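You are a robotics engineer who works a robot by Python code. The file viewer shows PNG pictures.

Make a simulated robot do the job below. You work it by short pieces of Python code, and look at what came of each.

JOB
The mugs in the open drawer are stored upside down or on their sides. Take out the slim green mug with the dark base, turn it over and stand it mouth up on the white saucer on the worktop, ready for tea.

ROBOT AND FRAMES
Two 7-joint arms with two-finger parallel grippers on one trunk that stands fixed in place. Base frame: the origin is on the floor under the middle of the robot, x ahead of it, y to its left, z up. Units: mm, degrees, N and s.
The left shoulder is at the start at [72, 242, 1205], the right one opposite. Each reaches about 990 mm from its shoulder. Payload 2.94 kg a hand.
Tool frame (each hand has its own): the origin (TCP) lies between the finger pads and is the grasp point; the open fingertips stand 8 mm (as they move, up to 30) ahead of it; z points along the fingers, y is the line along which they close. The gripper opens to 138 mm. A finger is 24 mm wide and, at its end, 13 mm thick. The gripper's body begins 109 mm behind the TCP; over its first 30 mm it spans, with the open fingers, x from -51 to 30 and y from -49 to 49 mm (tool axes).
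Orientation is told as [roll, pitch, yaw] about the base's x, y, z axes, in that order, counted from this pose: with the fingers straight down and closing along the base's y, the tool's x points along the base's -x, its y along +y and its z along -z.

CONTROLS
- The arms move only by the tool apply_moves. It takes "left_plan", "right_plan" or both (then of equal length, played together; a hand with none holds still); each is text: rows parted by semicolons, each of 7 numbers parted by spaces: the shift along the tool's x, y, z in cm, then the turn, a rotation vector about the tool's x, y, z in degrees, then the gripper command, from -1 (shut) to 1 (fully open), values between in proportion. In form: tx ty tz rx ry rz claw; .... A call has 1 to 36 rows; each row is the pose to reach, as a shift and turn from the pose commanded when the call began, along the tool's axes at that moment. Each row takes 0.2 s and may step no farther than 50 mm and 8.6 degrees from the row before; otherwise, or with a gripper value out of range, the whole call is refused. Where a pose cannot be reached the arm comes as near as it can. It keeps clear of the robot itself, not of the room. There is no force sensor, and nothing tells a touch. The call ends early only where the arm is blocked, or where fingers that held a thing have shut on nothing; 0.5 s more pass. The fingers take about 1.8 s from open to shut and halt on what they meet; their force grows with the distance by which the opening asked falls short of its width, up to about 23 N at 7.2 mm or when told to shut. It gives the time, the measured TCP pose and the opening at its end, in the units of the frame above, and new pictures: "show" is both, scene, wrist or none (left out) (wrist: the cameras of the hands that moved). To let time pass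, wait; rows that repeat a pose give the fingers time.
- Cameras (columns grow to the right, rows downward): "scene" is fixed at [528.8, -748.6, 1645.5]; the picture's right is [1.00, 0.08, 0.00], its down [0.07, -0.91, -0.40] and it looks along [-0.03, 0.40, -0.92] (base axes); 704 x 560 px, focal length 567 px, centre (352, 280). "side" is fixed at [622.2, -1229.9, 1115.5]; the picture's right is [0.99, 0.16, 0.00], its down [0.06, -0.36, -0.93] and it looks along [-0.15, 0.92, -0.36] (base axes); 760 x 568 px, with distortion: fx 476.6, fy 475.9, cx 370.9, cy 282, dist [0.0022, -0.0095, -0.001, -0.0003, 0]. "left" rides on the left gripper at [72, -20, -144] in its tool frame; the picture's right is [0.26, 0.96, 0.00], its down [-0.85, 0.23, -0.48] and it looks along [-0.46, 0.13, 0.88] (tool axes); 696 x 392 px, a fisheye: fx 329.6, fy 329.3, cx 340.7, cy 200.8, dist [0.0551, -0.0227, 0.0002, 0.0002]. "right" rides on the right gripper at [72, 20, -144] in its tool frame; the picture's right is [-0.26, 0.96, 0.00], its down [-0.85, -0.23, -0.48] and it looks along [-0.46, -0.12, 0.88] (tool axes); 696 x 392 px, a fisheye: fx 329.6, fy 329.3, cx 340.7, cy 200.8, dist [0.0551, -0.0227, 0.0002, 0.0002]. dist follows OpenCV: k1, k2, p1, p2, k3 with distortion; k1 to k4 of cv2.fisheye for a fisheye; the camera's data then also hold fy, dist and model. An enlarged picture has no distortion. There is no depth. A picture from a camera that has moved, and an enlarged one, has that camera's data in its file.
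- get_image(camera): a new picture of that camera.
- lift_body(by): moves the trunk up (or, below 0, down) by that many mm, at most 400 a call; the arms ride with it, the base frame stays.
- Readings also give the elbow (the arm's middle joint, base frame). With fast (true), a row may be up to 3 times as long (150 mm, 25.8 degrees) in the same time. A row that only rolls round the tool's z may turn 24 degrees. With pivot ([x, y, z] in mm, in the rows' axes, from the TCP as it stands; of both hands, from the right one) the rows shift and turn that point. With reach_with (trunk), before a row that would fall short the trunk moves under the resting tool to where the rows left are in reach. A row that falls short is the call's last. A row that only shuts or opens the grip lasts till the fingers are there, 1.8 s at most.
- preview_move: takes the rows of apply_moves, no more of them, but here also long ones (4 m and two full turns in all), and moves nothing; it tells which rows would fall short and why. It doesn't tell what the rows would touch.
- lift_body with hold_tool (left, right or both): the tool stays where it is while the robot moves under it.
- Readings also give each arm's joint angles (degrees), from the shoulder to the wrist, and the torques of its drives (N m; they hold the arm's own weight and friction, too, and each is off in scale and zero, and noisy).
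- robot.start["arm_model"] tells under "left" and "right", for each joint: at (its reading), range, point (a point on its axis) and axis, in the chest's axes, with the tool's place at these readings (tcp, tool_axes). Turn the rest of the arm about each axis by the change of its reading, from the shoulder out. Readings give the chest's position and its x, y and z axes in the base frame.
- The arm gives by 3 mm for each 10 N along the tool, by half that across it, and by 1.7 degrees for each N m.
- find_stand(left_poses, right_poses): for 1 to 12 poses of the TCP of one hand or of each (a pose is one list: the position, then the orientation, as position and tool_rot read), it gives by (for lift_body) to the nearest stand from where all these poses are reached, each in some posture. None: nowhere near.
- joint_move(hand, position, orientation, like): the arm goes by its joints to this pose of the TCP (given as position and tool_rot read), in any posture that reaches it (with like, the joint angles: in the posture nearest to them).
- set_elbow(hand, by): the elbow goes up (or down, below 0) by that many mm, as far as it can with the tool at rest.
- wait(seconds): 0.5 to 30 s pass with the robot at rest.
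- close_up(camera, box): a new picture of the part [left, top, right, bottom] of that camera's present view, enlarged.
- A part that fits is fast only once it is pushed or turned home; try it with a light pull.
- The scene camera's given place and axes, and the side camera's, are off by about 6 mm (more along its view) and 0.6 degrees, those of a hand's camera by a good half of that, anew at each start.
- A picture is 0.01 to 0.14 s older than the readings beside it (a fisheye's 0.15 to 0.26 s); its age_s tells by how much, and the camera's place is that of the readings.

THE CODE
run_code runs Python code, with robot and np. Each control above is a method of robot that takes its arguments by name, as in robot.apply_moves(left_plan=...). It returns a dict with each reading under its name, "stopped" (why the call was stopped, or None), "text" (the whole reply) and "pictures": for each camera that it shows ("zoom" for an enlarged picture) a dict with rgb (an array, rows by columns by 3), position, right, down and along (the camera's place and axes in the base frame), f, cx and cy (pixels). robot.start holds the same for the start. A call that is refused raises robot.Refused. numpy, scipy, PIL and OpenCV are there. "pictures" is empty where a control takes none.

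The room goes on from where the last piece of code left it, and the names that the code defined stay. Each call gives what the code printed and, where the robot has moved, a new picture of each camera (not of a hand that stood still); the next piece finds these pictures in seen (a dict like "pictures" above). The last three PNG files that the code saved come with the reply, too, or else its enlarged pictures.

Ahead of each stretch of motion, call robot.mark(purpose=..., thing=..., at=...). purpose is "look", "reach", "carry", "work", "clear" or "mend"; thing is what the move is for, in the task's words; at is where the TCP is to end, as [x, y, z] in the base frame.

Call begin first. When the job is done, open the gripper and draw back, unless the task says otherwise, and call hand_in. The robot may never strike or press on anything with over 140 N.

Request:
begin()

```text
The code runs in /workdir/runs/start0.
time_s: 0.0
left_position: [502.6, -92.9, 1066.0]
left_tool_rot: [0.0, 0.0, 0.0]
left_grip_width: 137.9
left_joint angles: [92.3, 23.0, -53.9, 101.9, 93.3, -108.5, 97.5]
left_joint torques: [23.64, 5.41, 11.62, 1.26, -1.06, -0.29, -0.08]
left_elbow: [446.7, 246.1, 1210.4]
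right_position: [370.9, -422.0, 1114.9]
right_tool_rot: [0.0, 0.0, 0.0]
right_grip_width: 138.0
right_joint angles: [35.2, 125.0, -12.9, 132.7, 127.6, -82.6, 37.4]
right_joint torques: [7.63, 14.07, 9.18, -6.5, -1.06, -0.02, -0.08]
right_elbow: [41.0, -556.7, 1394.3]
trunk travel left (down, up): [-358.0, 376.0]
chest position: [29.5, -0.2, 1187.1]
chest axes: [[0.9968, -0.0002, -0.0805], [0.0002, 1.0, 0.0003], [0.0805, -0.0004, 0.9968]]
at 0 s; pictures: scene, right, left, side
```

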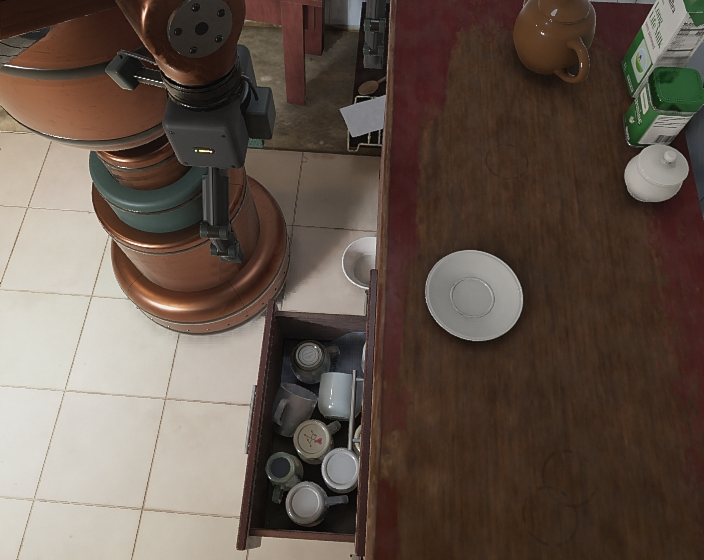

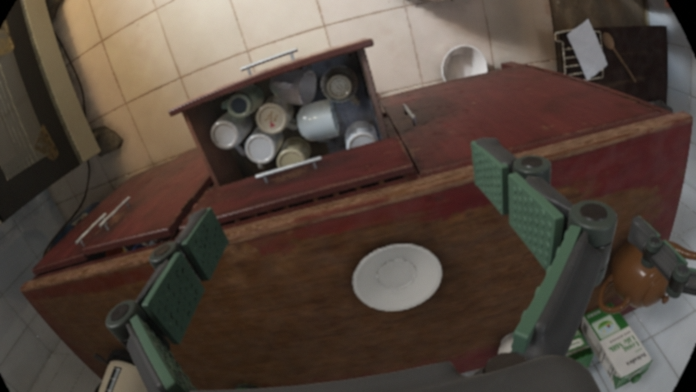

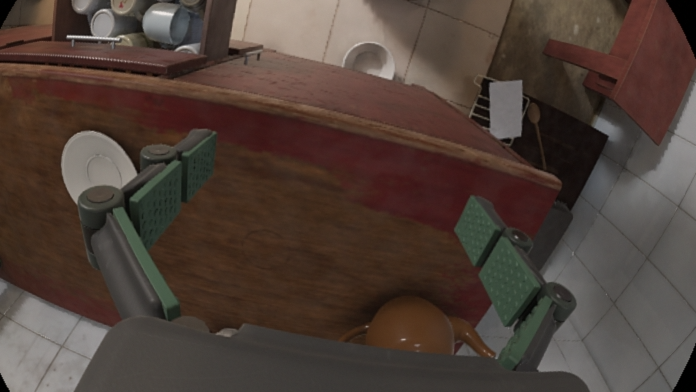

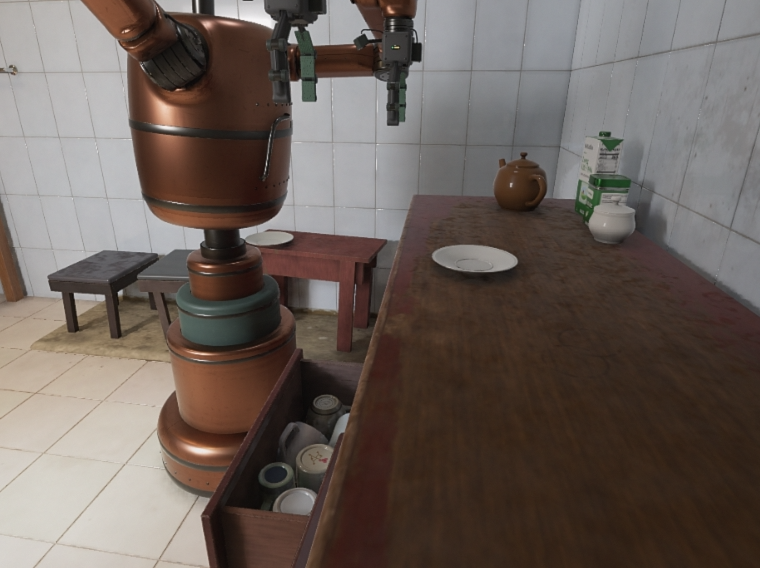

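```python
import json
print(robot.start.keys())
print(json.dumps(robot.start['arm_model'], default=lambda o: o.tolist() if hasattr(o,'tolist') else str(o)))
for k,v in robot.start['pictures'].items():
    print(k,{a:b for a,b in v.items() if a!='rgb'})
z1=robot.close_up(camera='scene', box=[240,320,390,550])
z2=robot.close_up(camera='side', box=[220,380,370,530])
z3=robot.close_up(camera='right', box=[190,50,390,190])
for z in (z1,z2,z3):
    print({a:b for a,b in z['pictures']['zoom'].items() if a!='rgb'}, z['pictures']['zoom']['rgb'].shape)
```

```text
dict_keys(['stopped', 'text', 'time_s', 'left_position', 'left_tool_rot', 'left_grip_width', 'left_joint angles', 'left_joint torques', 'left_elbow', 'right_position', 'right_tool_rot', 'right_grip_width', 'right_joint angles', 'right_joint torques', 'right_elbow', 'trunk travel left (down, up)', 'chest position', 'chest axes', 'pictures', 'arm_model'])
{"left": {"at": [92.33, 22.99, -53.92, 101.92, 93.34, -108.51, 97.52], "range": [[-66.0, 170.0], [-23.0, 147.0], [-147.0, 147.0], [2.0, 144.0], [-164.0, 164.0], [-115.0, 115.0], [-172.0, 172.0]], "point": [[19.7, 175.4, 0.1], [41.5, 242.6, 21.8], [153.1, 252.1, 29.5], [415.5, 244.4, 57.9], [430.2, 136.9, 96.1], [459.9, -92.6, 173.4], [464.4, -92.6, 118.6]], "axis": [[0.0001, -0.9554, -0.2952], [-0.0409, -0.2949, 0.9546], [-0.994, -0.0847, -0.0687], [0.0926, -0.3221, -0.9422], [0.1489, 0.9401, -0.3067], [-0.9882, 0.1305, -0.0799], [-0.0805, 0.0002, 0.9968]], "slides": [false, false, false, false, false, false, false], "tcp": [480.6, -92.6, -82.8], "tool_axes": [[-0.9968, -0.0004, -0.0805], [-0.0004, 1.0, -0.0003], [0.0805, -0.0002, -0.9968]]}, "right": {"at": [35.15, 125.01, -12.92, 132.68, 127.61, -82.59, 37.43], "range": [[-66.0, 170.0], [-23.0, 147.0], [-147.0, 147.0],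 [2.0, 144.0], [-164.0, 164.0], [-115.0, 115.0], [-172.0, 172.0]], "point": [[19.7, -174.5, 0.2], [32.2, -247.3, 4.0], [12.4, -341.1, 62.5], [-4.7, -558.5, 211.3], [98.9, -510.3, 224.5], [325.5, -420.7, 212.3], [329.9, -420.8, 157.4]], "axis": [[-0.0001, -0.9552, 0.2959], [-0.8175, -0.1703, -0.5502], [-0.1764, -0.8353, 0.5207], [-0.3516, 0.5475, 0.7593], [0.7954, 0.6024, -0.0661], [0.6056, -0.7942, 0.0494], [0.0801, -0.0009, -0.9968]], "slides": [false, false, false, false, false, false, false], "tcp": [346.1, -420.9, -43.9], "tool_axes": [[-0.9968, 0.0002, -0.0801], [0.0002, 1.0, -0.0009], [0.0801, -0.0009, -0.9968]]}}
scene {'position': array([ 528.8, -748.6, 1645.5]), 'right': array([0.9967, 0.0812, 0.    ]), 'down': array([ 0.0745, -0.9148, -0.3969]), 'along': array([-0.0322,  0.3956, -0.9179]), 'f': 566.9, 'cx': 352.0, 'cy': 280.0, 'age_s': 0.041}
right {'position': array([ 298.8, -400.9, 1259.4]), 'right': array([ 2.602e-01,  9.656e-01, -2.000e-04]), 'down': array([ 0.8491, -0.2287,  0.4761]), 'along': array([ 0.4597, -0.1241, -0.8794]), 'f': 329.6, 'cx': 340.7, 'cy': 200.8, 'fy': 329.3, 'dist': array([ 0.0551, -0.0227,  0.0002,  0.0002]), 'model': 'fisheye', 'age_s': 0.18}
left {'position': array([ 430.4, -114.6, 1210. ]), 'right': array([-0.2628,  0.9648,  0.0017]), 'down': array([0.8487, 0.2304, 0.4759]), 'along': array([ 0.4587,  0.1265, -0.8794]), 'f': 329.6, 'cx': 340.7, 'cy': 200.8, 'fy': 329.3, 'dist': array([ 0.0551, -0.0227,  0.0002,  0.0002]), 'model': 'fisheye', 'age_s': 0.227}
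side {'position': array([  622.2, -1229.9,  1115.5]), 'right': array([0.9876, 0.1568, 0.    ]), 'down': array([ 0.0568, -0.3581, -0.932 ]), 'along': array([-0.1461,  0.9204, -0.3626]), 'f': 476.6, 'cx': 370.9, 'cy': 282.0, 'fy': 475.9, 'dist': array([ 0.0022, -0.0095, -0.001 , -0.0003,  0.    ]), 'model': 'radial', 'age_s': 0.052}
{'position': array([ 528.8, -748.6, 1645.5]), 'right': array([0.9967, 0.0812, 0.    ]), 'down': array([ 0.0745, -0.9148, -0.3969]), 'along': array([-0.0322,  0.3956, -0.9179]), 'f': 1380.2, 'cx': 442.1, 'cy': -97.4, 'age_s': 0.041} (560, 704, 3)
{'position': array([  622.2, -1229.9,  1115.5]), 'right': array([0.9876, 0.1568, 0.    ]), 'down': array([ 0.0568, -0.3581, -0.932 ]), 'along': array([-0.1461,  0.9204, -0.3626]), 'f': 1797.7, 'cx': 666.3, 'cy': -370.4, 'age_s': 0.052} (568, 760, 3)
{'position': array([ 298.8, -400.9, 1259.4]), 'right': array([ 2.602e-01,  9.656e-01, -2.000e-04]), 'down': array([ 0.8491, -0.2287,  0.4761]), 'along': array([ 0.4597, -0.1241, -0.8794]), 'f': 1021.5, 'cx': 532.0, 'cy': 631.3, 'age_s': 0.18} (696, 696, 3)
at 0 s; pictures: 002_zoom.png, 003_zoom.png, 004_zoom.png
```

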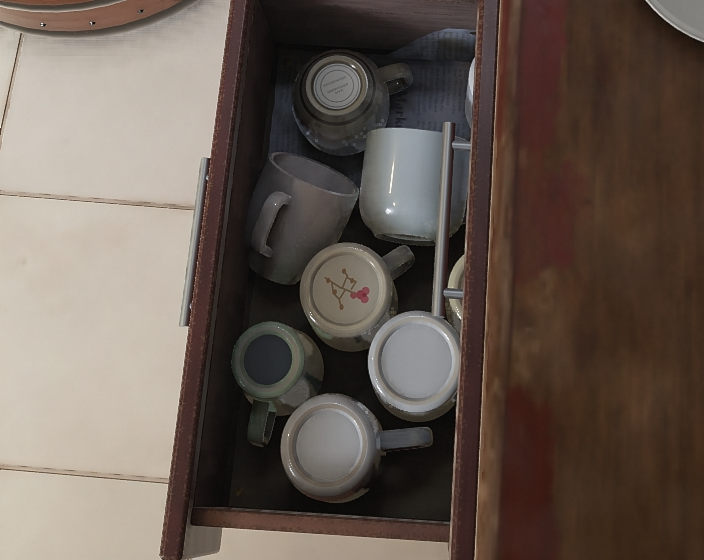

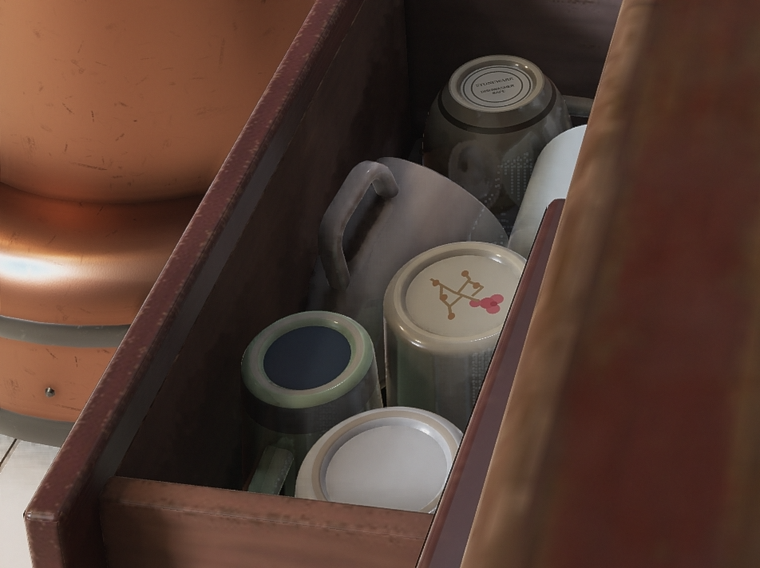

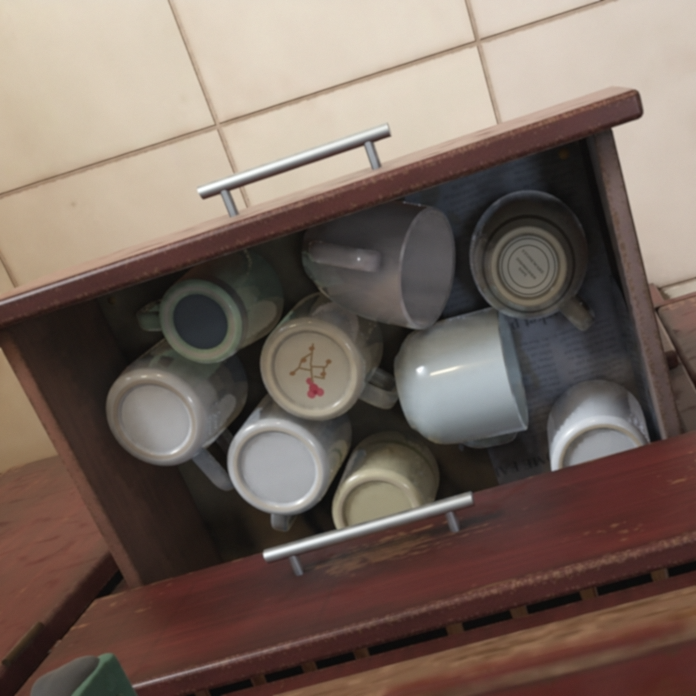

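```python
from PIL import Image, ImageDraw
import cv2
from scipy.spatial.transform import Rotation as Rot
from scipy.optimize import least_squares
np.set_printoptions(precision=2, suppress=True, linewidth=150)
def zoom(cam, box):
    return robot.close_up(camera=cam, box=box)['pictures']['zoom']
def ray(c,u,v):
    fx=c['f']; fy=c.get('fy',fx)
    K=np.array([[fx,0,c['cx']],[0,fy,c['cy']],[0,0,1.]])
    p=np.array([[[u,v]]],float)
    if c.get('model')=='fisheye':
        x,y=cv2.fisheye.undistortPoints(p,K,np.array(c['dist'],float))[0,0]
    elif c.get('model')=='radial':
        x,y=cv2.undistortPoints(p,K,np.array(c['dist'],float))[0,0]
    else:
        x=(u-c['cx'])/fx; y=(v-c['cy'])/fy
    d=x*np.array(c['right'])+y*np.array(c['down'])+np.array(c['along'])
    return np.array(c['position'],float), d/np.linalg.norm(d)
def proj(c,P):
    P=np.atleast_2d(np.array(P,float))-np.array(c['position'])
    X=P@np.array([c['right'],c['down'],c['along']]).T
    fx=c['f']; fy=c.get('fy',fx)
    K=np.array([[fx,0,c['cx']],[0,fy,c['cy']],[0,0,1.]])
    if c.get('model')=='fisheye':
        return cv2.fisheye.projectPoints(X.reshape(-1,1,3),np.zeros(3),np.zeros(3),K,np.array(c['dist'],float))[0].reshape(-1,2)
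    if c.get('model')=='radial':
        return cv2.projectPoints(X.reshape(-1,1,3),np.zeros(3),np.zeros(3),K,np.array(c['dist'],float))[0].reshape(-1,2)
    return np.c_[fx*X[:,0]/X[:,2]+c['cx'], fy*X[:,1]/X[:,2]+c['cy']]
def tri(*obs):
    A=np.zeros((3,3)); b=np.zeros(3); R=[]
    for c,u,v in obs:
        o,d=ray(c,u,v); M=np.eye(3)-np.outer(d,d); A+=M; b+=M@o; R.append((o,M))
    P=np.linalg.solve(A,b)
    return P, np.array([np.linalg.norm(M@(P-o)) for o,M in R])
def onz(c,u,v,z):
    o,d=ray(c,u,v); return o+d*(z-o[2])/d[2]
def save(c,name,gamma=1.0,pts=None,scale=1):
    a=(255*(c['rgb']/255.)**gamma).astype(np.uint8)
    im=Image.fromarray(a)
    if scale!=1: im=im.resize((int(im.width*scale),int(im.height*scale)),Image.LANCZOS)
    if pts is not None:
        d=ImageDraw.Draw(im)
        for P,col in pts:
            for u,v in proj(c,P):
                u=u*scale; v=v*scale
                d.ellipse([u-0.8,v-0.8,u+0.8,v+0.8],fill=col)
    im.save(name)
Z1,Z2,Z3=[z['pictures']['zoom'] for z in (z1,z2,z3)]
S0=robot.start['pictures']
print('green',tri((Z1,268,359),(Z2,307,357),(Z3,200,321)))
print('white near',tri((Z1,329,445),(Z2,385,474),(Z3,155,418)))
print('cream',tri((Z1,362,294),(Z2,492,303),(Z3,316,389)))
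A=zoom('scene',[250,435,330,515]); B=zoom('side',[240,445,320,525]); C=zoom('right',[210,75,280,135])
save(A,'a.png',0.6); save(B,'b.png',0.6); save(C,'c.png',0.6)
```

```text
green (array([ 382.12, -659.81,  547.06]), array([7.34, 5.71, 2.96]))
white near (array([ 435.26, -716.97,  550.04]), array([7.39, 6.27, 2.54]))
cream (array([ 448.28, -603.89,  535.7 ]), array([6.98, 5.52, 3.19]))
at 0 s; pictures: a.png, b.png, c.png
```

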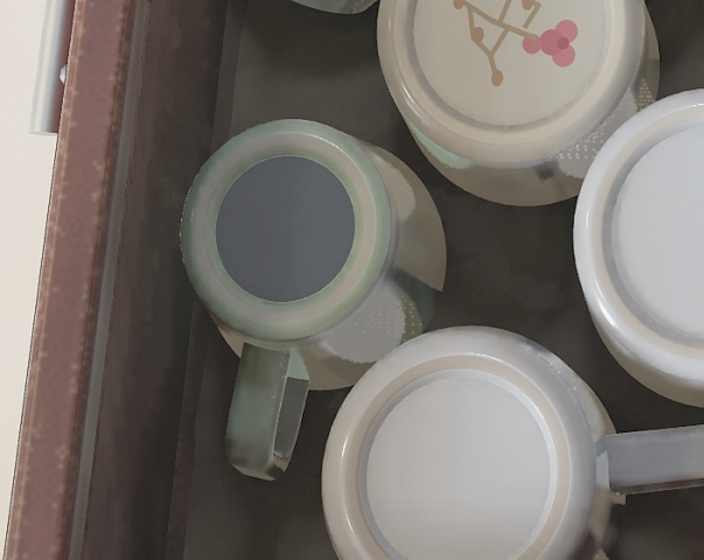

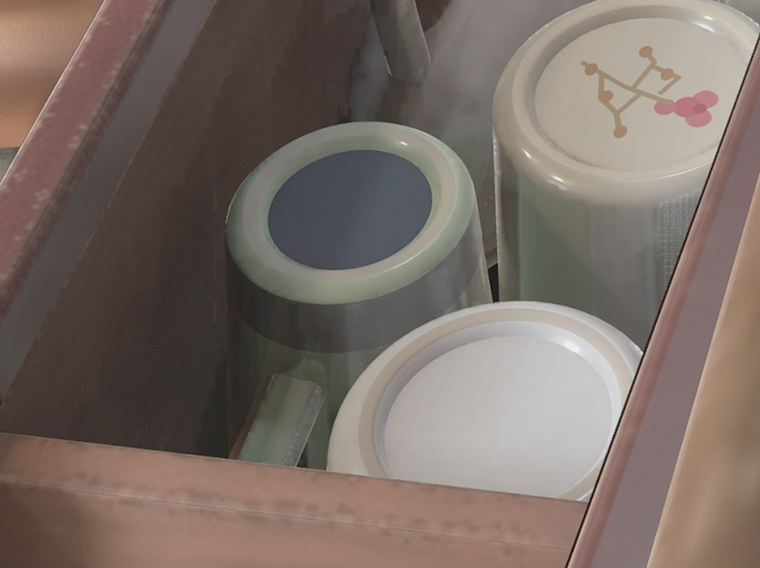

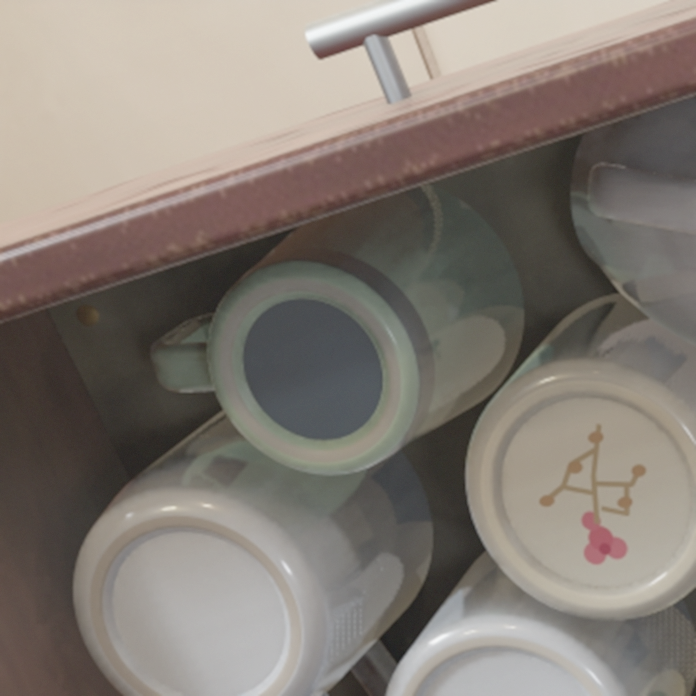

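```python
D1=zoom('scene',[410,235,540,355]); D2=zoom('side',[420,220,530,300]); D3=zoom('right',[340,225,455,325])
save(D1,'a.png',0.8); save(D2,'b.png',0.8); save(D3,'c.png',0.8)
```

```text
at 0 s; pictures: a.png, b.png, c.png
```

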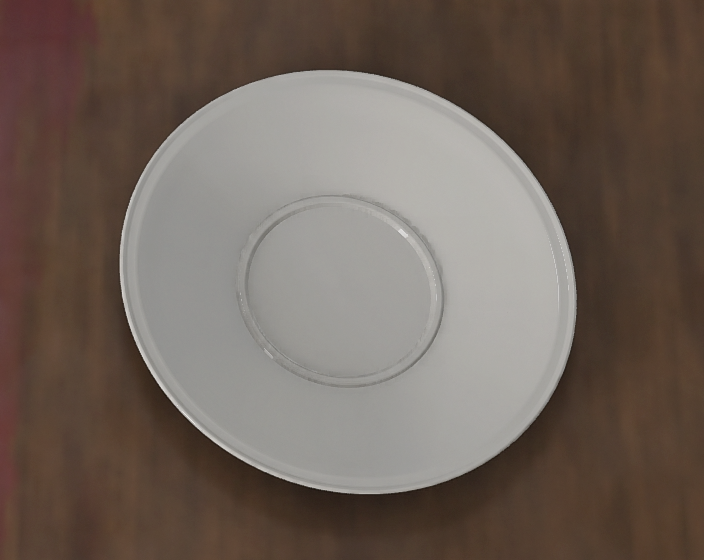

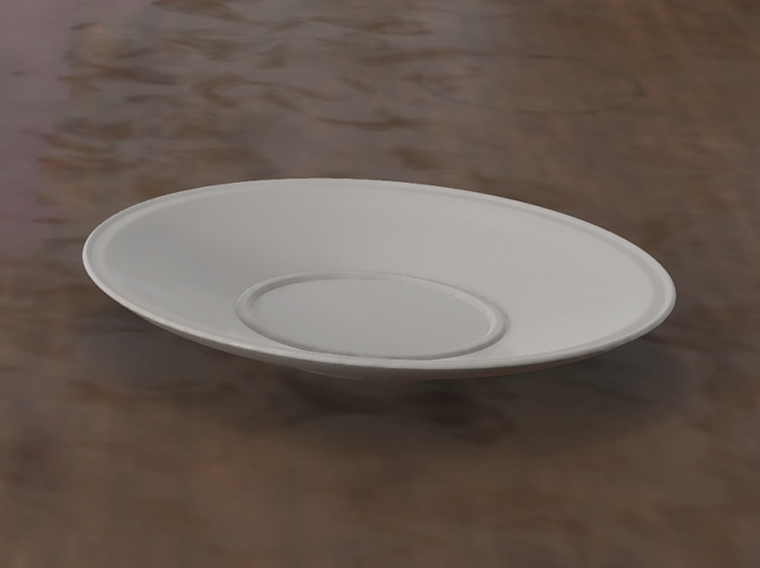

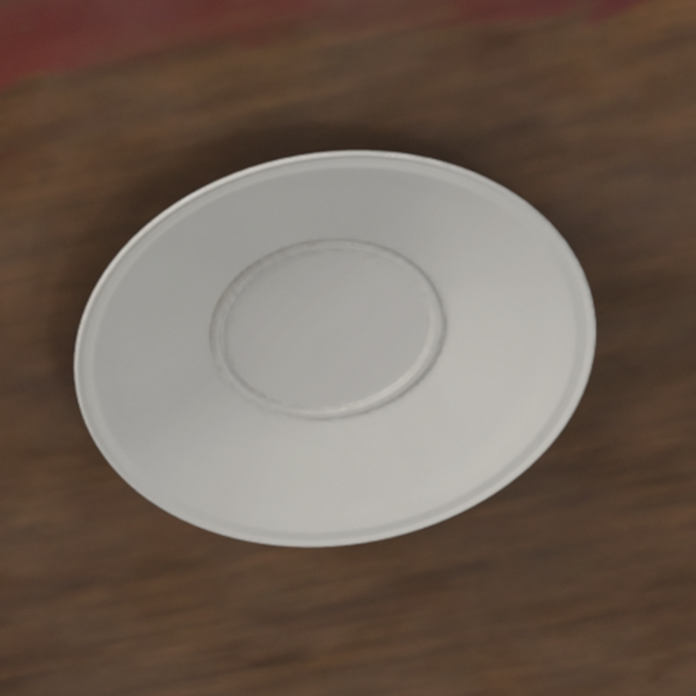

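```python
E1=zoom('left',[50,115,150,220]); E2=zoom('side',[185,335,385,560]); E3=zoom('left',[50,0,270,90])
save(E1,'a.png',0.8); save(E2,'b.png',0.6); save(E3,'c.png',0.7)
```

```text
at 0 s; pictures: a.png, b.png, c.png
```

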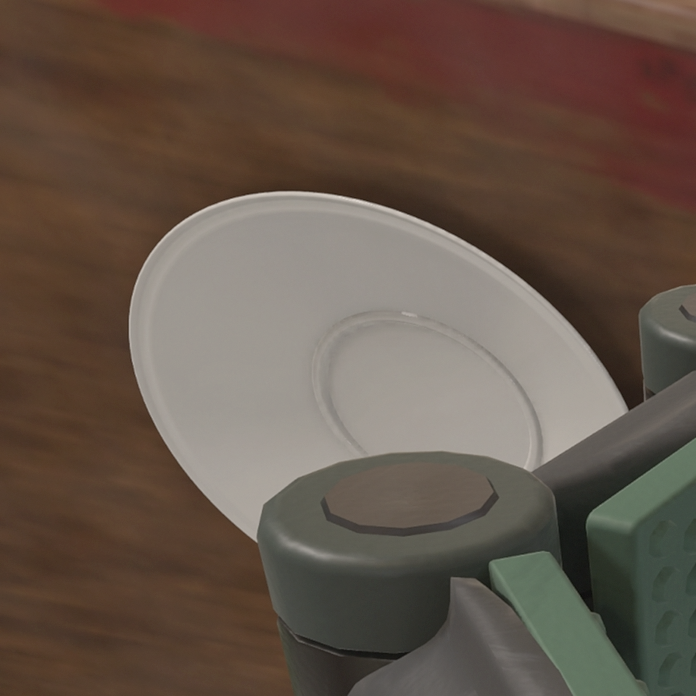

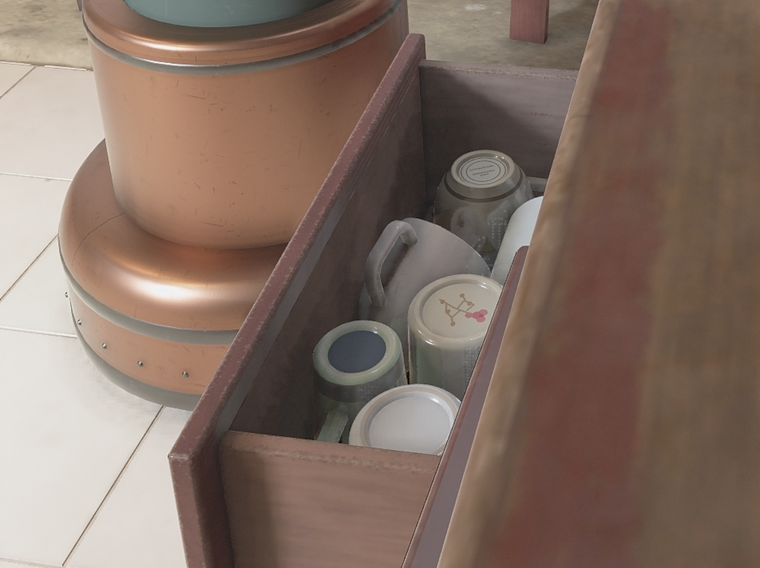

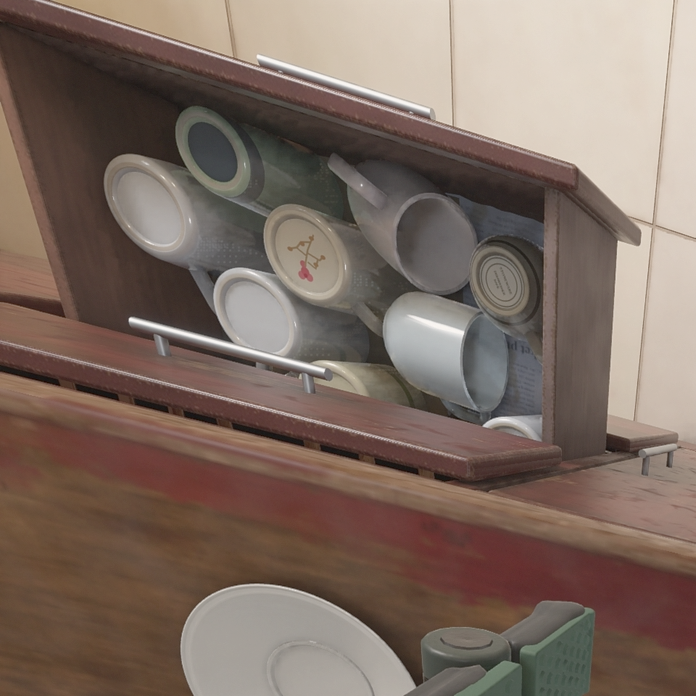

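```python
F1=zoom('scene',[225,225,405,400]); F2=zoom('scene',[220,380,400,560]); F3=zoom('right',[160,20,430,230])
save(F1,'a.png',0.6); save(F2,'b.png',0.6); save(F3,'c.png',0.7)
```

```text
at 0 s; pictures: a.png, b.png, c.png
```

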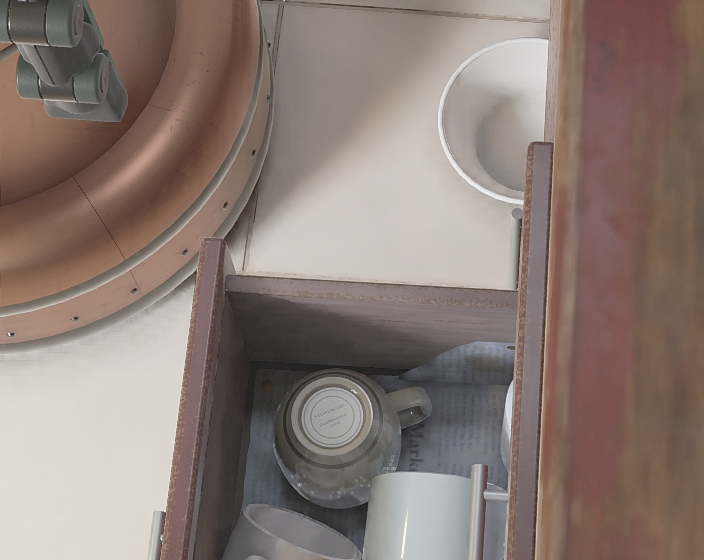

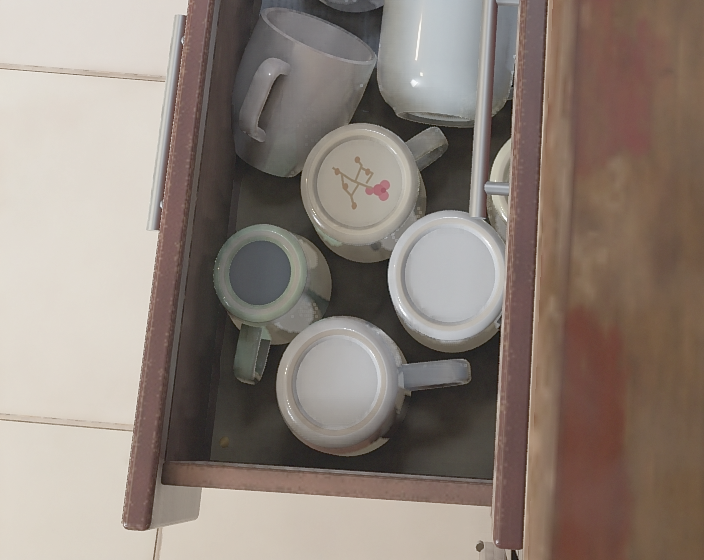

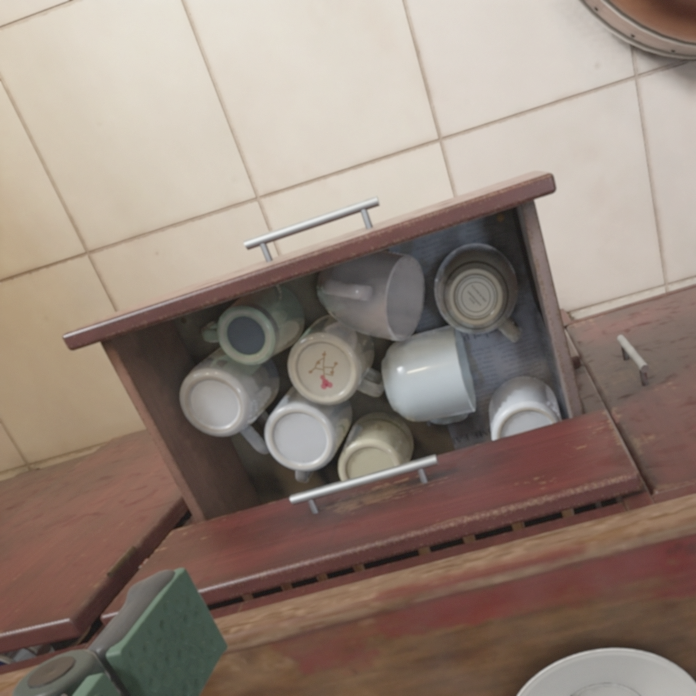

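```python
for c in (Z1,A,D1,F1,F2,S0['scene']): c['cam']='scene'
for c in (Z2,B,D2,E2,S0['side']): c['cam']='side'
for c in (Z3,C,D3,F3,S0['right']): c['cam']='right'
for c in (E1,E3,S0['left']): c['cam']='left'
CAMS=['scene','side','right','left']
corr={k:np.zeros(6) for k in CAMS}
def fix(c,x=None):
    x=corr[c['cam']] if x is None else x
    Rm=np.array([c['right'],c['down'],c['along']]).T
    R2=Rm@Rot.from_rotvec(np.radians(x[3:])).as_matrix()
    d=dict(c); d['position']=np.array(c['position'])+Rm@x[:3]; d['right'],d['down'],d['along']=R2.T
    return d
def ndir(c,u,v):
    o,d=ray(c,u,v); return np.array([c['right'],c['down'],c['along']])@d
OBS={
 'green':[(A,285.5,229),(B,350,210),(C,314,369.5),(E3,212,151.5)],
 'white':[(A,457,469),(B,499,422),(C,199,616),(E3,146,205)],
 'flower':[(A,563,43),(B,699,109),(C,604.5,548.5),(E3,305.5,275)],
 'dot1':[(A,497,78.5),(B,620.5,131.5),(C,547.5,501),(E3,290,249)],
 'grey':[(F1,331,414),(Z2,497,86),(Z3,534,265),(E3,496,280)],
 'white2':[(F2,450,278),(Z3,276,469),(E3,251,315)],
 'saucer':[(D1,340.5,290.5),(D2,373,314.5),(D3,328.5,327),(E1,427.5,405)],
 'dr_far':[(F1,214,239),(E2,416.5,35),(Z3,639,104),(E3,576,178)],
 'dr_near':[(F2,135,529),(E2,179.5,458),(F3,67,343)],
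 'h_near':[(F2,152,230),(Z3,199,193),(E3,259,60)],
 'h_far':[(F2,180,15),(Z3,389,130),(E3,434,114)],
 'h2_near':[(F2,477,217),(Z3,264,556),(E3,131,322)],
 'h2_far':[(F1,480,465),(Z3,472,498),(E3,328,374)],
}
KNOWN={}
def bundle(verbose=True):
    names=list(OBS)
    P0=np.array([tri(*OBS[n])[0] for n in names])
    pre=[[(c,np.array([c['right'],c['down'],c['along']]).T,np.array(c['position']),ndir(c,u,v)) for c,u,v in OBS[n]] for n in names]
    sig={'scene':[3.5,3.5,6,.35,.35,.35],'side':[3.5,3.5,6,.35,.35,.35],'right':[2,2,3,.2,.2,.2],'left':[2,2,3,.2,.2,.2]}
    def res(x):
        cs={k:x[6*i:6*i+6] for i,k in enumerate(CAMS)}
        Rs={k:Rot.from_rotvec(np.radians(cs[k][3:])).as_matrix() for k in CAMS}
        P=x[24:].reshape(-1,3); r=[]
        for k in CAMS: r+=list(cs[k]/np.array(sig[k]))
        for n,p,ob in zip(names,P,pre):
            for c,Rm,o,d in ob:
                k=c['cam']; q=(Rm@Rs[k]).T@(p-o-Rm@cs[k][:3]); L=np.linalg.norm(q); q/=L
                r+=list((q-d)/np.hypot(1.2/c['f'],0.5/L))
            if n in KNOWN:
                v,s=KNOWN[n]; r+=list((p-np.array(v))/np.array(s))
        return np.array(r)
    s=least_squares(res,np.r_[np.zeros(24),P0.ravel()])
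    for i,k in enumerate(CAMS): corr[k]=s.x[6*i:6*i+6]
    cov=np.linalg.inv(s.jac.T@s.jac); sd=np.sqrt(np.diag(cov))[24:].reshape(-1,3)
    PT={n:p for n,p in zip(names,s.x[24:].reshape(-1,3))}
    if verbose:
        print(corr, s.cost)
        for n,e in zip(names,sd): print(n,PT[n],e,tri(*[(fix(c),u,v) for c,u,v in OBS[n]])[1])
    return PT
PT=bundle()
G1=zoom('scene',[500,0,704,210]); G2=zoom('side',[480,120,650,250]); G3=zoom('scene',[20,300,260,540])
G1['cam']='scene';G2['cam']='side';G3['cam']='scene'
save(G1,'a.png',0.8); save(G2,'b.png',0.8); save(G3,'c.png',1)
```

```text
{'scene': array([-4.39, -2.51, -3.02,  0.17, -0.28, -0.05]), 'side': array([ 1.69,  0.99,  3.19, -0.02,  0.01, -0.1 ]), 'right': array([-1.38, -0.82,  4.09,  0.13, -0.15,  0.  ]), 'left': array([ 0.24,  1.98, -2.14, -0.03, -0.03, -0.06])} 18.822602867262425
green [ 379.11 -658.52  546.84] [2.16 2.54 4.34] [0.23 0.18 0.1  0.19]
white [ 431.85 -714.57  551.18] [2.16 2.7  4.24] [0.79 0.62 0.16 0.72]
flower [ 446.49 -603.63  536.74] [2.17 2.42 4.41] [0.22 0.51 0.43 0.71]
dot1 [ 429.85 -614.22  536.92] [2.16 2.44 4.41] [0.47 0.52 0.28 0.88]
grey [ 404.87 -433.83  530.03] [2.21 2.19 4.78] [0.61 1.55 3.26 2.95]
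white2 [ 491.89 -651.39  540.04] [2.29 2.63 4.91] [0.34 0.8  0.54]
saucer [ 679.01 -407.8   835.4 ] [2.26 1.87 2.9 ] [0.45 0.12 0.53 0.48]
dr_far [ 326.11 -347.68  599.26] [2.17 2.08 4.59] [0.34 0.51 0.76 0.9 ]
dr_near [ 336.73 -798.44  600.41] [2.25 2.98 4.08] [0.64 0.33 0.59]
h_near [ 304.58 -636.64  513.77] [2.35 2.63 5.2 ] [0.38 0.53 0.53]
h_far [ 301.15 -501.34  511.01] [2.34 2.31 5.34] [0.47 1.4  0.99]
h2_near [ 507.04 -631.73  675.22] [2.09 2.37 3.9 ] [0.61 1.13 0.69]
h2_far [ 504.36 -496.47  672.93] [2.08 2.08 3.92] [0.46 0.73 0.53]
at 0 s; pictures: a.png, b.png, c.png
```

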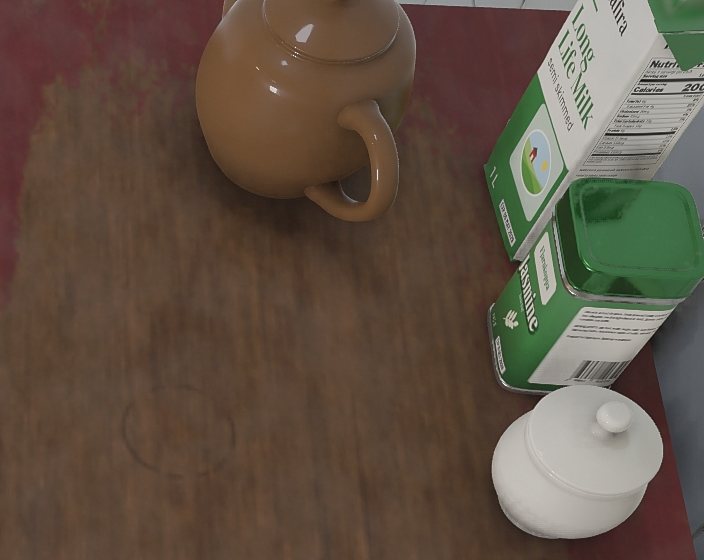

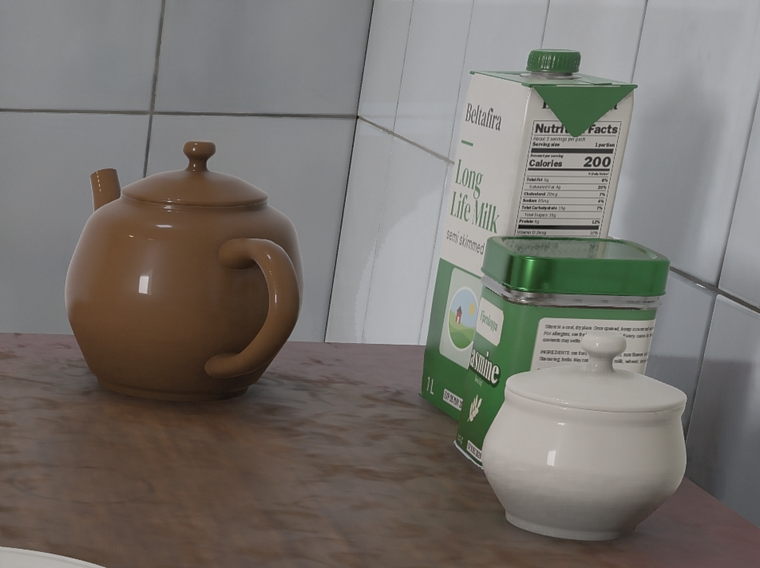

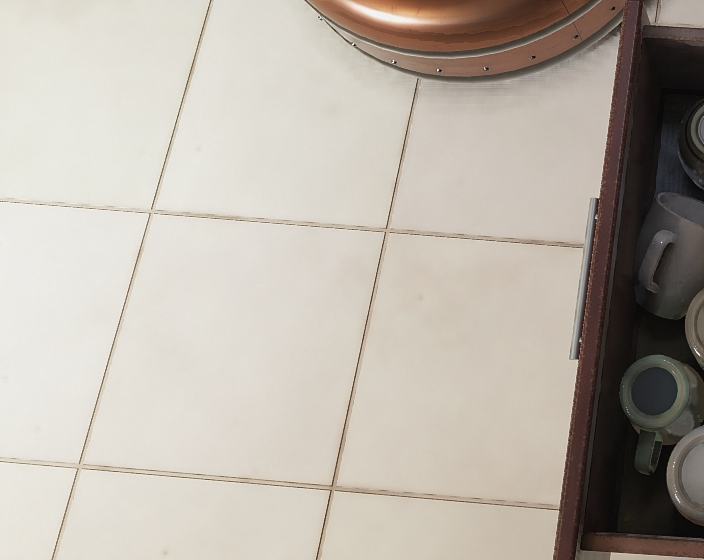

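```python
print(onz(fix(G3),387,231,0),onz(fix(G3),333,488,0),onz(fix(F3),440.5,139,0),onz(fix(F3),258.5,197.5,0))
OBS.pop('grey')
OBS['t1']=[(G3,387,231),(Z3,478.5,41)]
OBS['t2']=[(G3,333,488),(Z3,217.5,125)]
KNOWN['t1']=([0,0,0],[1e5,1e5,0.5]);KNOWN['t2']=KNOWN['t1']
OBS['sugar']=[(G1,614,416),(G2,604,343)]
OBS['milk200']=[(G1,693,109),(G2,598,162)]
PT=bundle()
def circ(c,r,n=90):
    t=np.linspace(0,2*np.pi,n,endpoint=False)
    return np.array(c)+r*np.c_[np.cos(t),np.sin(t),0*t]
g=PT['green']
# fit the mouth rim: same axis, height and radius unknown
rimobs=[(A,445,258),(A,430,195),(A,400,160),(A,435,310),(A,340,389),(A,310,390),(A,232,352),(C,524,310),(C,505,240),(C,470,205),(C,508,372)]
def r_(x):
    return [np.linalg.norm(onz(fix(c),u,v,x[0])[:2]-g[:2])-x[1] for c,u,v in rimobs]
s=least_squares(r_,[450,38]); print('rim',s.x,s.fun)
for nm,pts in {'dark':[(A,216,230),(A,355,228),(A,286,156),(A,285,302),(C,244,365),(C,384,375),(B,268,222),(B,432,197)],'outer':[(A,181,232),(A,392,225),(A,290,120),(A,280,342),(C,208,360),(C,418,378),(C,305,262),(C,325,474)]}.items():
    print(nm,np.array([np.linalg.norm(onz(fix(c),u,v,g[2]-(3 if nm=='outer' else 0))[:2]-g[:2]) for c,u,v in pts]))
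ov=[(circ(g,20),'red'),(circ(g-[0,0,3],30),'yellow'),(circ([g[0],g[1],s.x[0]],s.x[1]),'cyan')]
save(fix(A),'a.png',0.6,ov); save(fix(B),'b.png',0.6,ov); save(fix(C),'c.png',0.6,ov)
```

```text
[ -51.16 -453.18    0.  ] [ -49.66 -751.52    0.  ] [ 247.48 -451.29    0.  ] [ 249.03 -750.41    0.  ]
{'scene': array([-163.28,  -26.61,   32.75,   -0.41,    7.72,   -3.74]), 'side': array([-12.61,  -7.49,  47.53,   0.95,  -0.34,  -3.47]), 'right': array([20.35, 61.21, 45.42,  7.06, -0.41, -2.7 ]), 'left': array([-10.83, -13.97,   6.63,  -0.08,   0.25,  -0.4 ])} 6569.707252916762
green [ 382.44 -637.9   570.04] [2.1  2.37 3.1 ] [5.35 0.72 3.74 2.04]
white [ 433.16 -688.73  572.81] [2.09 2.48 3.06] [4.33 1.3  3.12 3.76]
flower [ 444.79 -582.58  562.54] [2.09 2.28 3.16] [8.08 0.22 7.02 1.53]
dot1 [ 429.39 -593.39  562.2 ] [2.1  2.29 3.16] [7.4  0.22 6.47 1.3 ]
white2 [ 489.49 -627.38  560.08] [2.22 2.46 3.89] [8.61 8.12 3.33]
saucer [ 644.63 -388.74  860.19] [2.05 1.78 2.35] [9.2  2.82 4.8  3.16]
dr_far [ 325.44 -346.1   624.19] [2.11 2.   3.32] [3.78 3.69 2.54 2.76]
dr_near [ 342.93 -772.58  615.91] [2.17 2.69 3.05] [5.37 1.52 5.37]
h_near [ 313.7  -618.35  547.87] [2.24 2.45 3.92] [10.4   9.62  3.21]
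h_far [ 307.71 -491.41  543.94] [2.24 2.22 4.01] [12.52 11.7   2.93]
h2_near [ 499.32 -606.6   691.82] [2.02 2.23 3.23] [9.09 9.02 1.65]
h2_far [ 493.57 -478.83  697.47] [1.99 1.99 3.22] [7.11 5.61 1.53]
t1 [ 117.31 -445.8    -0.22] [3.5  3.38 0.5 ] [52.67 52.67]
t2 [ 123.34 -737.7     0.06] [3.52 3.53 0.5 ] [57. 57.]
sugar [ 926.1  -138.62  955.02] [3.51 3.38 3.22] [1.02 1.02]
milk200 [ 958.2    45.53 1023.15] [4.16 4.79 3.55] [0.04 0.04]
rim [524.36  43.17] [  5.14   2.42  -1.61   5.52  -1.39  -4.64 -15.82   1.45   7.69   8.51  -7.26]
dark [12.57 22.18 18.26 18.03 19.67 16.73 17.57 17.22]
outer [21.23 31.66 27.32 26.88 29.79 24.25 29.82 22.07]
at 0 s; pictures: a.png, b.png, c.png
```

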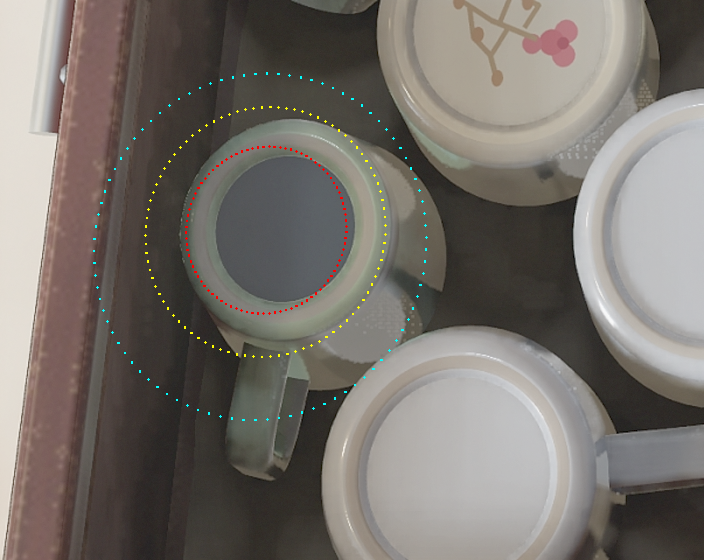

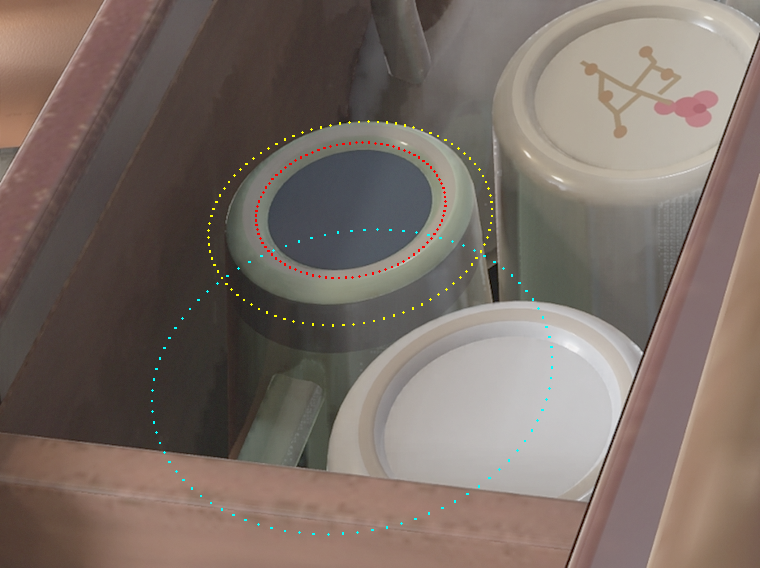

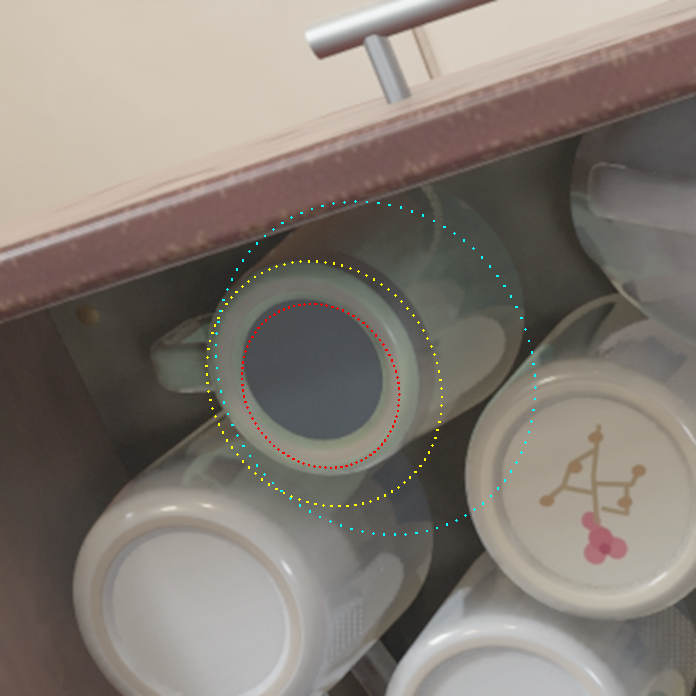

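```python
OBS.pop('t1');OBS.pop('t2')
PT=bundle(False)
print(onz(fix(F1),281,2,0), onz(fix(F3),636,76,0), onz(fix(F3),88,253,0))
OBS['t1']=[(F1,281,2),(F3,636,76)]
PT=bundle()
g=PT['green']
s=least_squares(r_,[450,38]); print('rim',s.x,s.fun)
for nm,pts in {'dark':[(A,216,230),(A,355,228),(A,286,156),(A,285,302),(C,244,365),(C,384,375),(B,268,222),(B,432,197)],'outer':[(A,181,232),(A,392,225),(A,290,120),(A,280,342),(C,208,360),(C,418,378),(C,305,262),(C,325,474)]}.items():
    print(nm,np.array([np.linalg.norm(onz(fix(c),u,v,g[2]-(3 if nm=='outer' else 0))[:2]-g[:2]) for c,u,v in pts]))
ov=[(circ(g,18),'red'),(circ(g-[0,0,3],28),'yellow'),(circ([g[0],g[1],s.x[0]],s.x[1]),'cyan')]
save(fix(A),'a.png',0.6,ov); save(fix(B),'b.png',0.6,ov); save(fix(C),'c.png',0.6,ov)
```

```text
[245.26 148.37   0.  ] [ 245.38 -150.35    0.  ] [  251.08 -1049.27     0.  ]
{'scene': array([ 31.96, -57.82,  57.07,  -4.58,  -1.67,   1.62]), 'side': array([  9.91,  -9.85, -36.07,  -4.07,  -0.79,  -1.71]), 'right': array([-25.99,  -6.33,   5.98,   1.14,   1.79,   2.  ]), 'left': array([ 5.57, -2.16,  8.97, -1.2 ,  1.  ,  1.92])} 2890.79395013131
green [ 370.16 -671.77  453.74] [2.32 2.62 4.3 ] [1.35 0.4  1.61 0.57]
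white [ 427.07 -731.23  462.16] [2.3  2.76 4.19] [1.11 3.05 0.82 1.23]
flower [ 444.7  -614.01  444.83] [2.31 2.51 4.33] [4.16 1.16 3.18 0.68]
dot1 [ 426.39 -625.13  444.25] [2.31 2.53 4.34] [3.81 1.06 2.98 0.91]
white2 [ 491.73 -666.34  448.92] [2.42 2.73 5.03] [3.28 3.63 1.39]
saucer [ 690.   -412.61  793.47] [2.28 1.93 2.75] [2.09 6.15 7.   2.14]
dr_far [ 317.58 -337.19  497.13] [2.36 2.24 4.56] [11.18  8.55 12.31  3.56]
dr_near [ 321.46 -818.04  514.75] [2.4  3.03 4.12] [3.48 1.46 2.18]
h_near [ 287.87 -650.24  403.83] [2.57 2.77 5.6 ] [1.55 3.34 1.95]
h_far [ 286.1  -504.    389.53] [2.58 2.47 5.7 ] [5.01 7.32 3.45]
h2_near [ 508.73 -639.68  613.31] [2.18 2.43 3.94] [5.19 5.74 1.55]
h2_far [ 510.14 -500.1   605.18] [2.17 2.16 3.9 ] [1.21 0.51 1.06]
sugar [ 965.38 -208.27  879.65] [3.54 3.16 3.54] [5.16 5.16]
milk200 [991.67 -54.31 939.01] [3.99 4.21 3.86] [2.33 2.33]
t1 [256.11   4.9    0.23] [3.64 3.74 0.5 ] [55.95 55.95]
rim [357.71  41.49] [ -6.22 -11.02 -13.98  -2.04   4.65   5.1    4.6    4.66   7.18   6.     1.07]
dark [19.   20.14 18.09 20.69 19.35 21.18 20.38 20.66]
outer [29.38 30.07 27.88 31.16 30.52 30.39 30.87 30.27]
at 0 s; pictures: a.png, b.png, c.png
```

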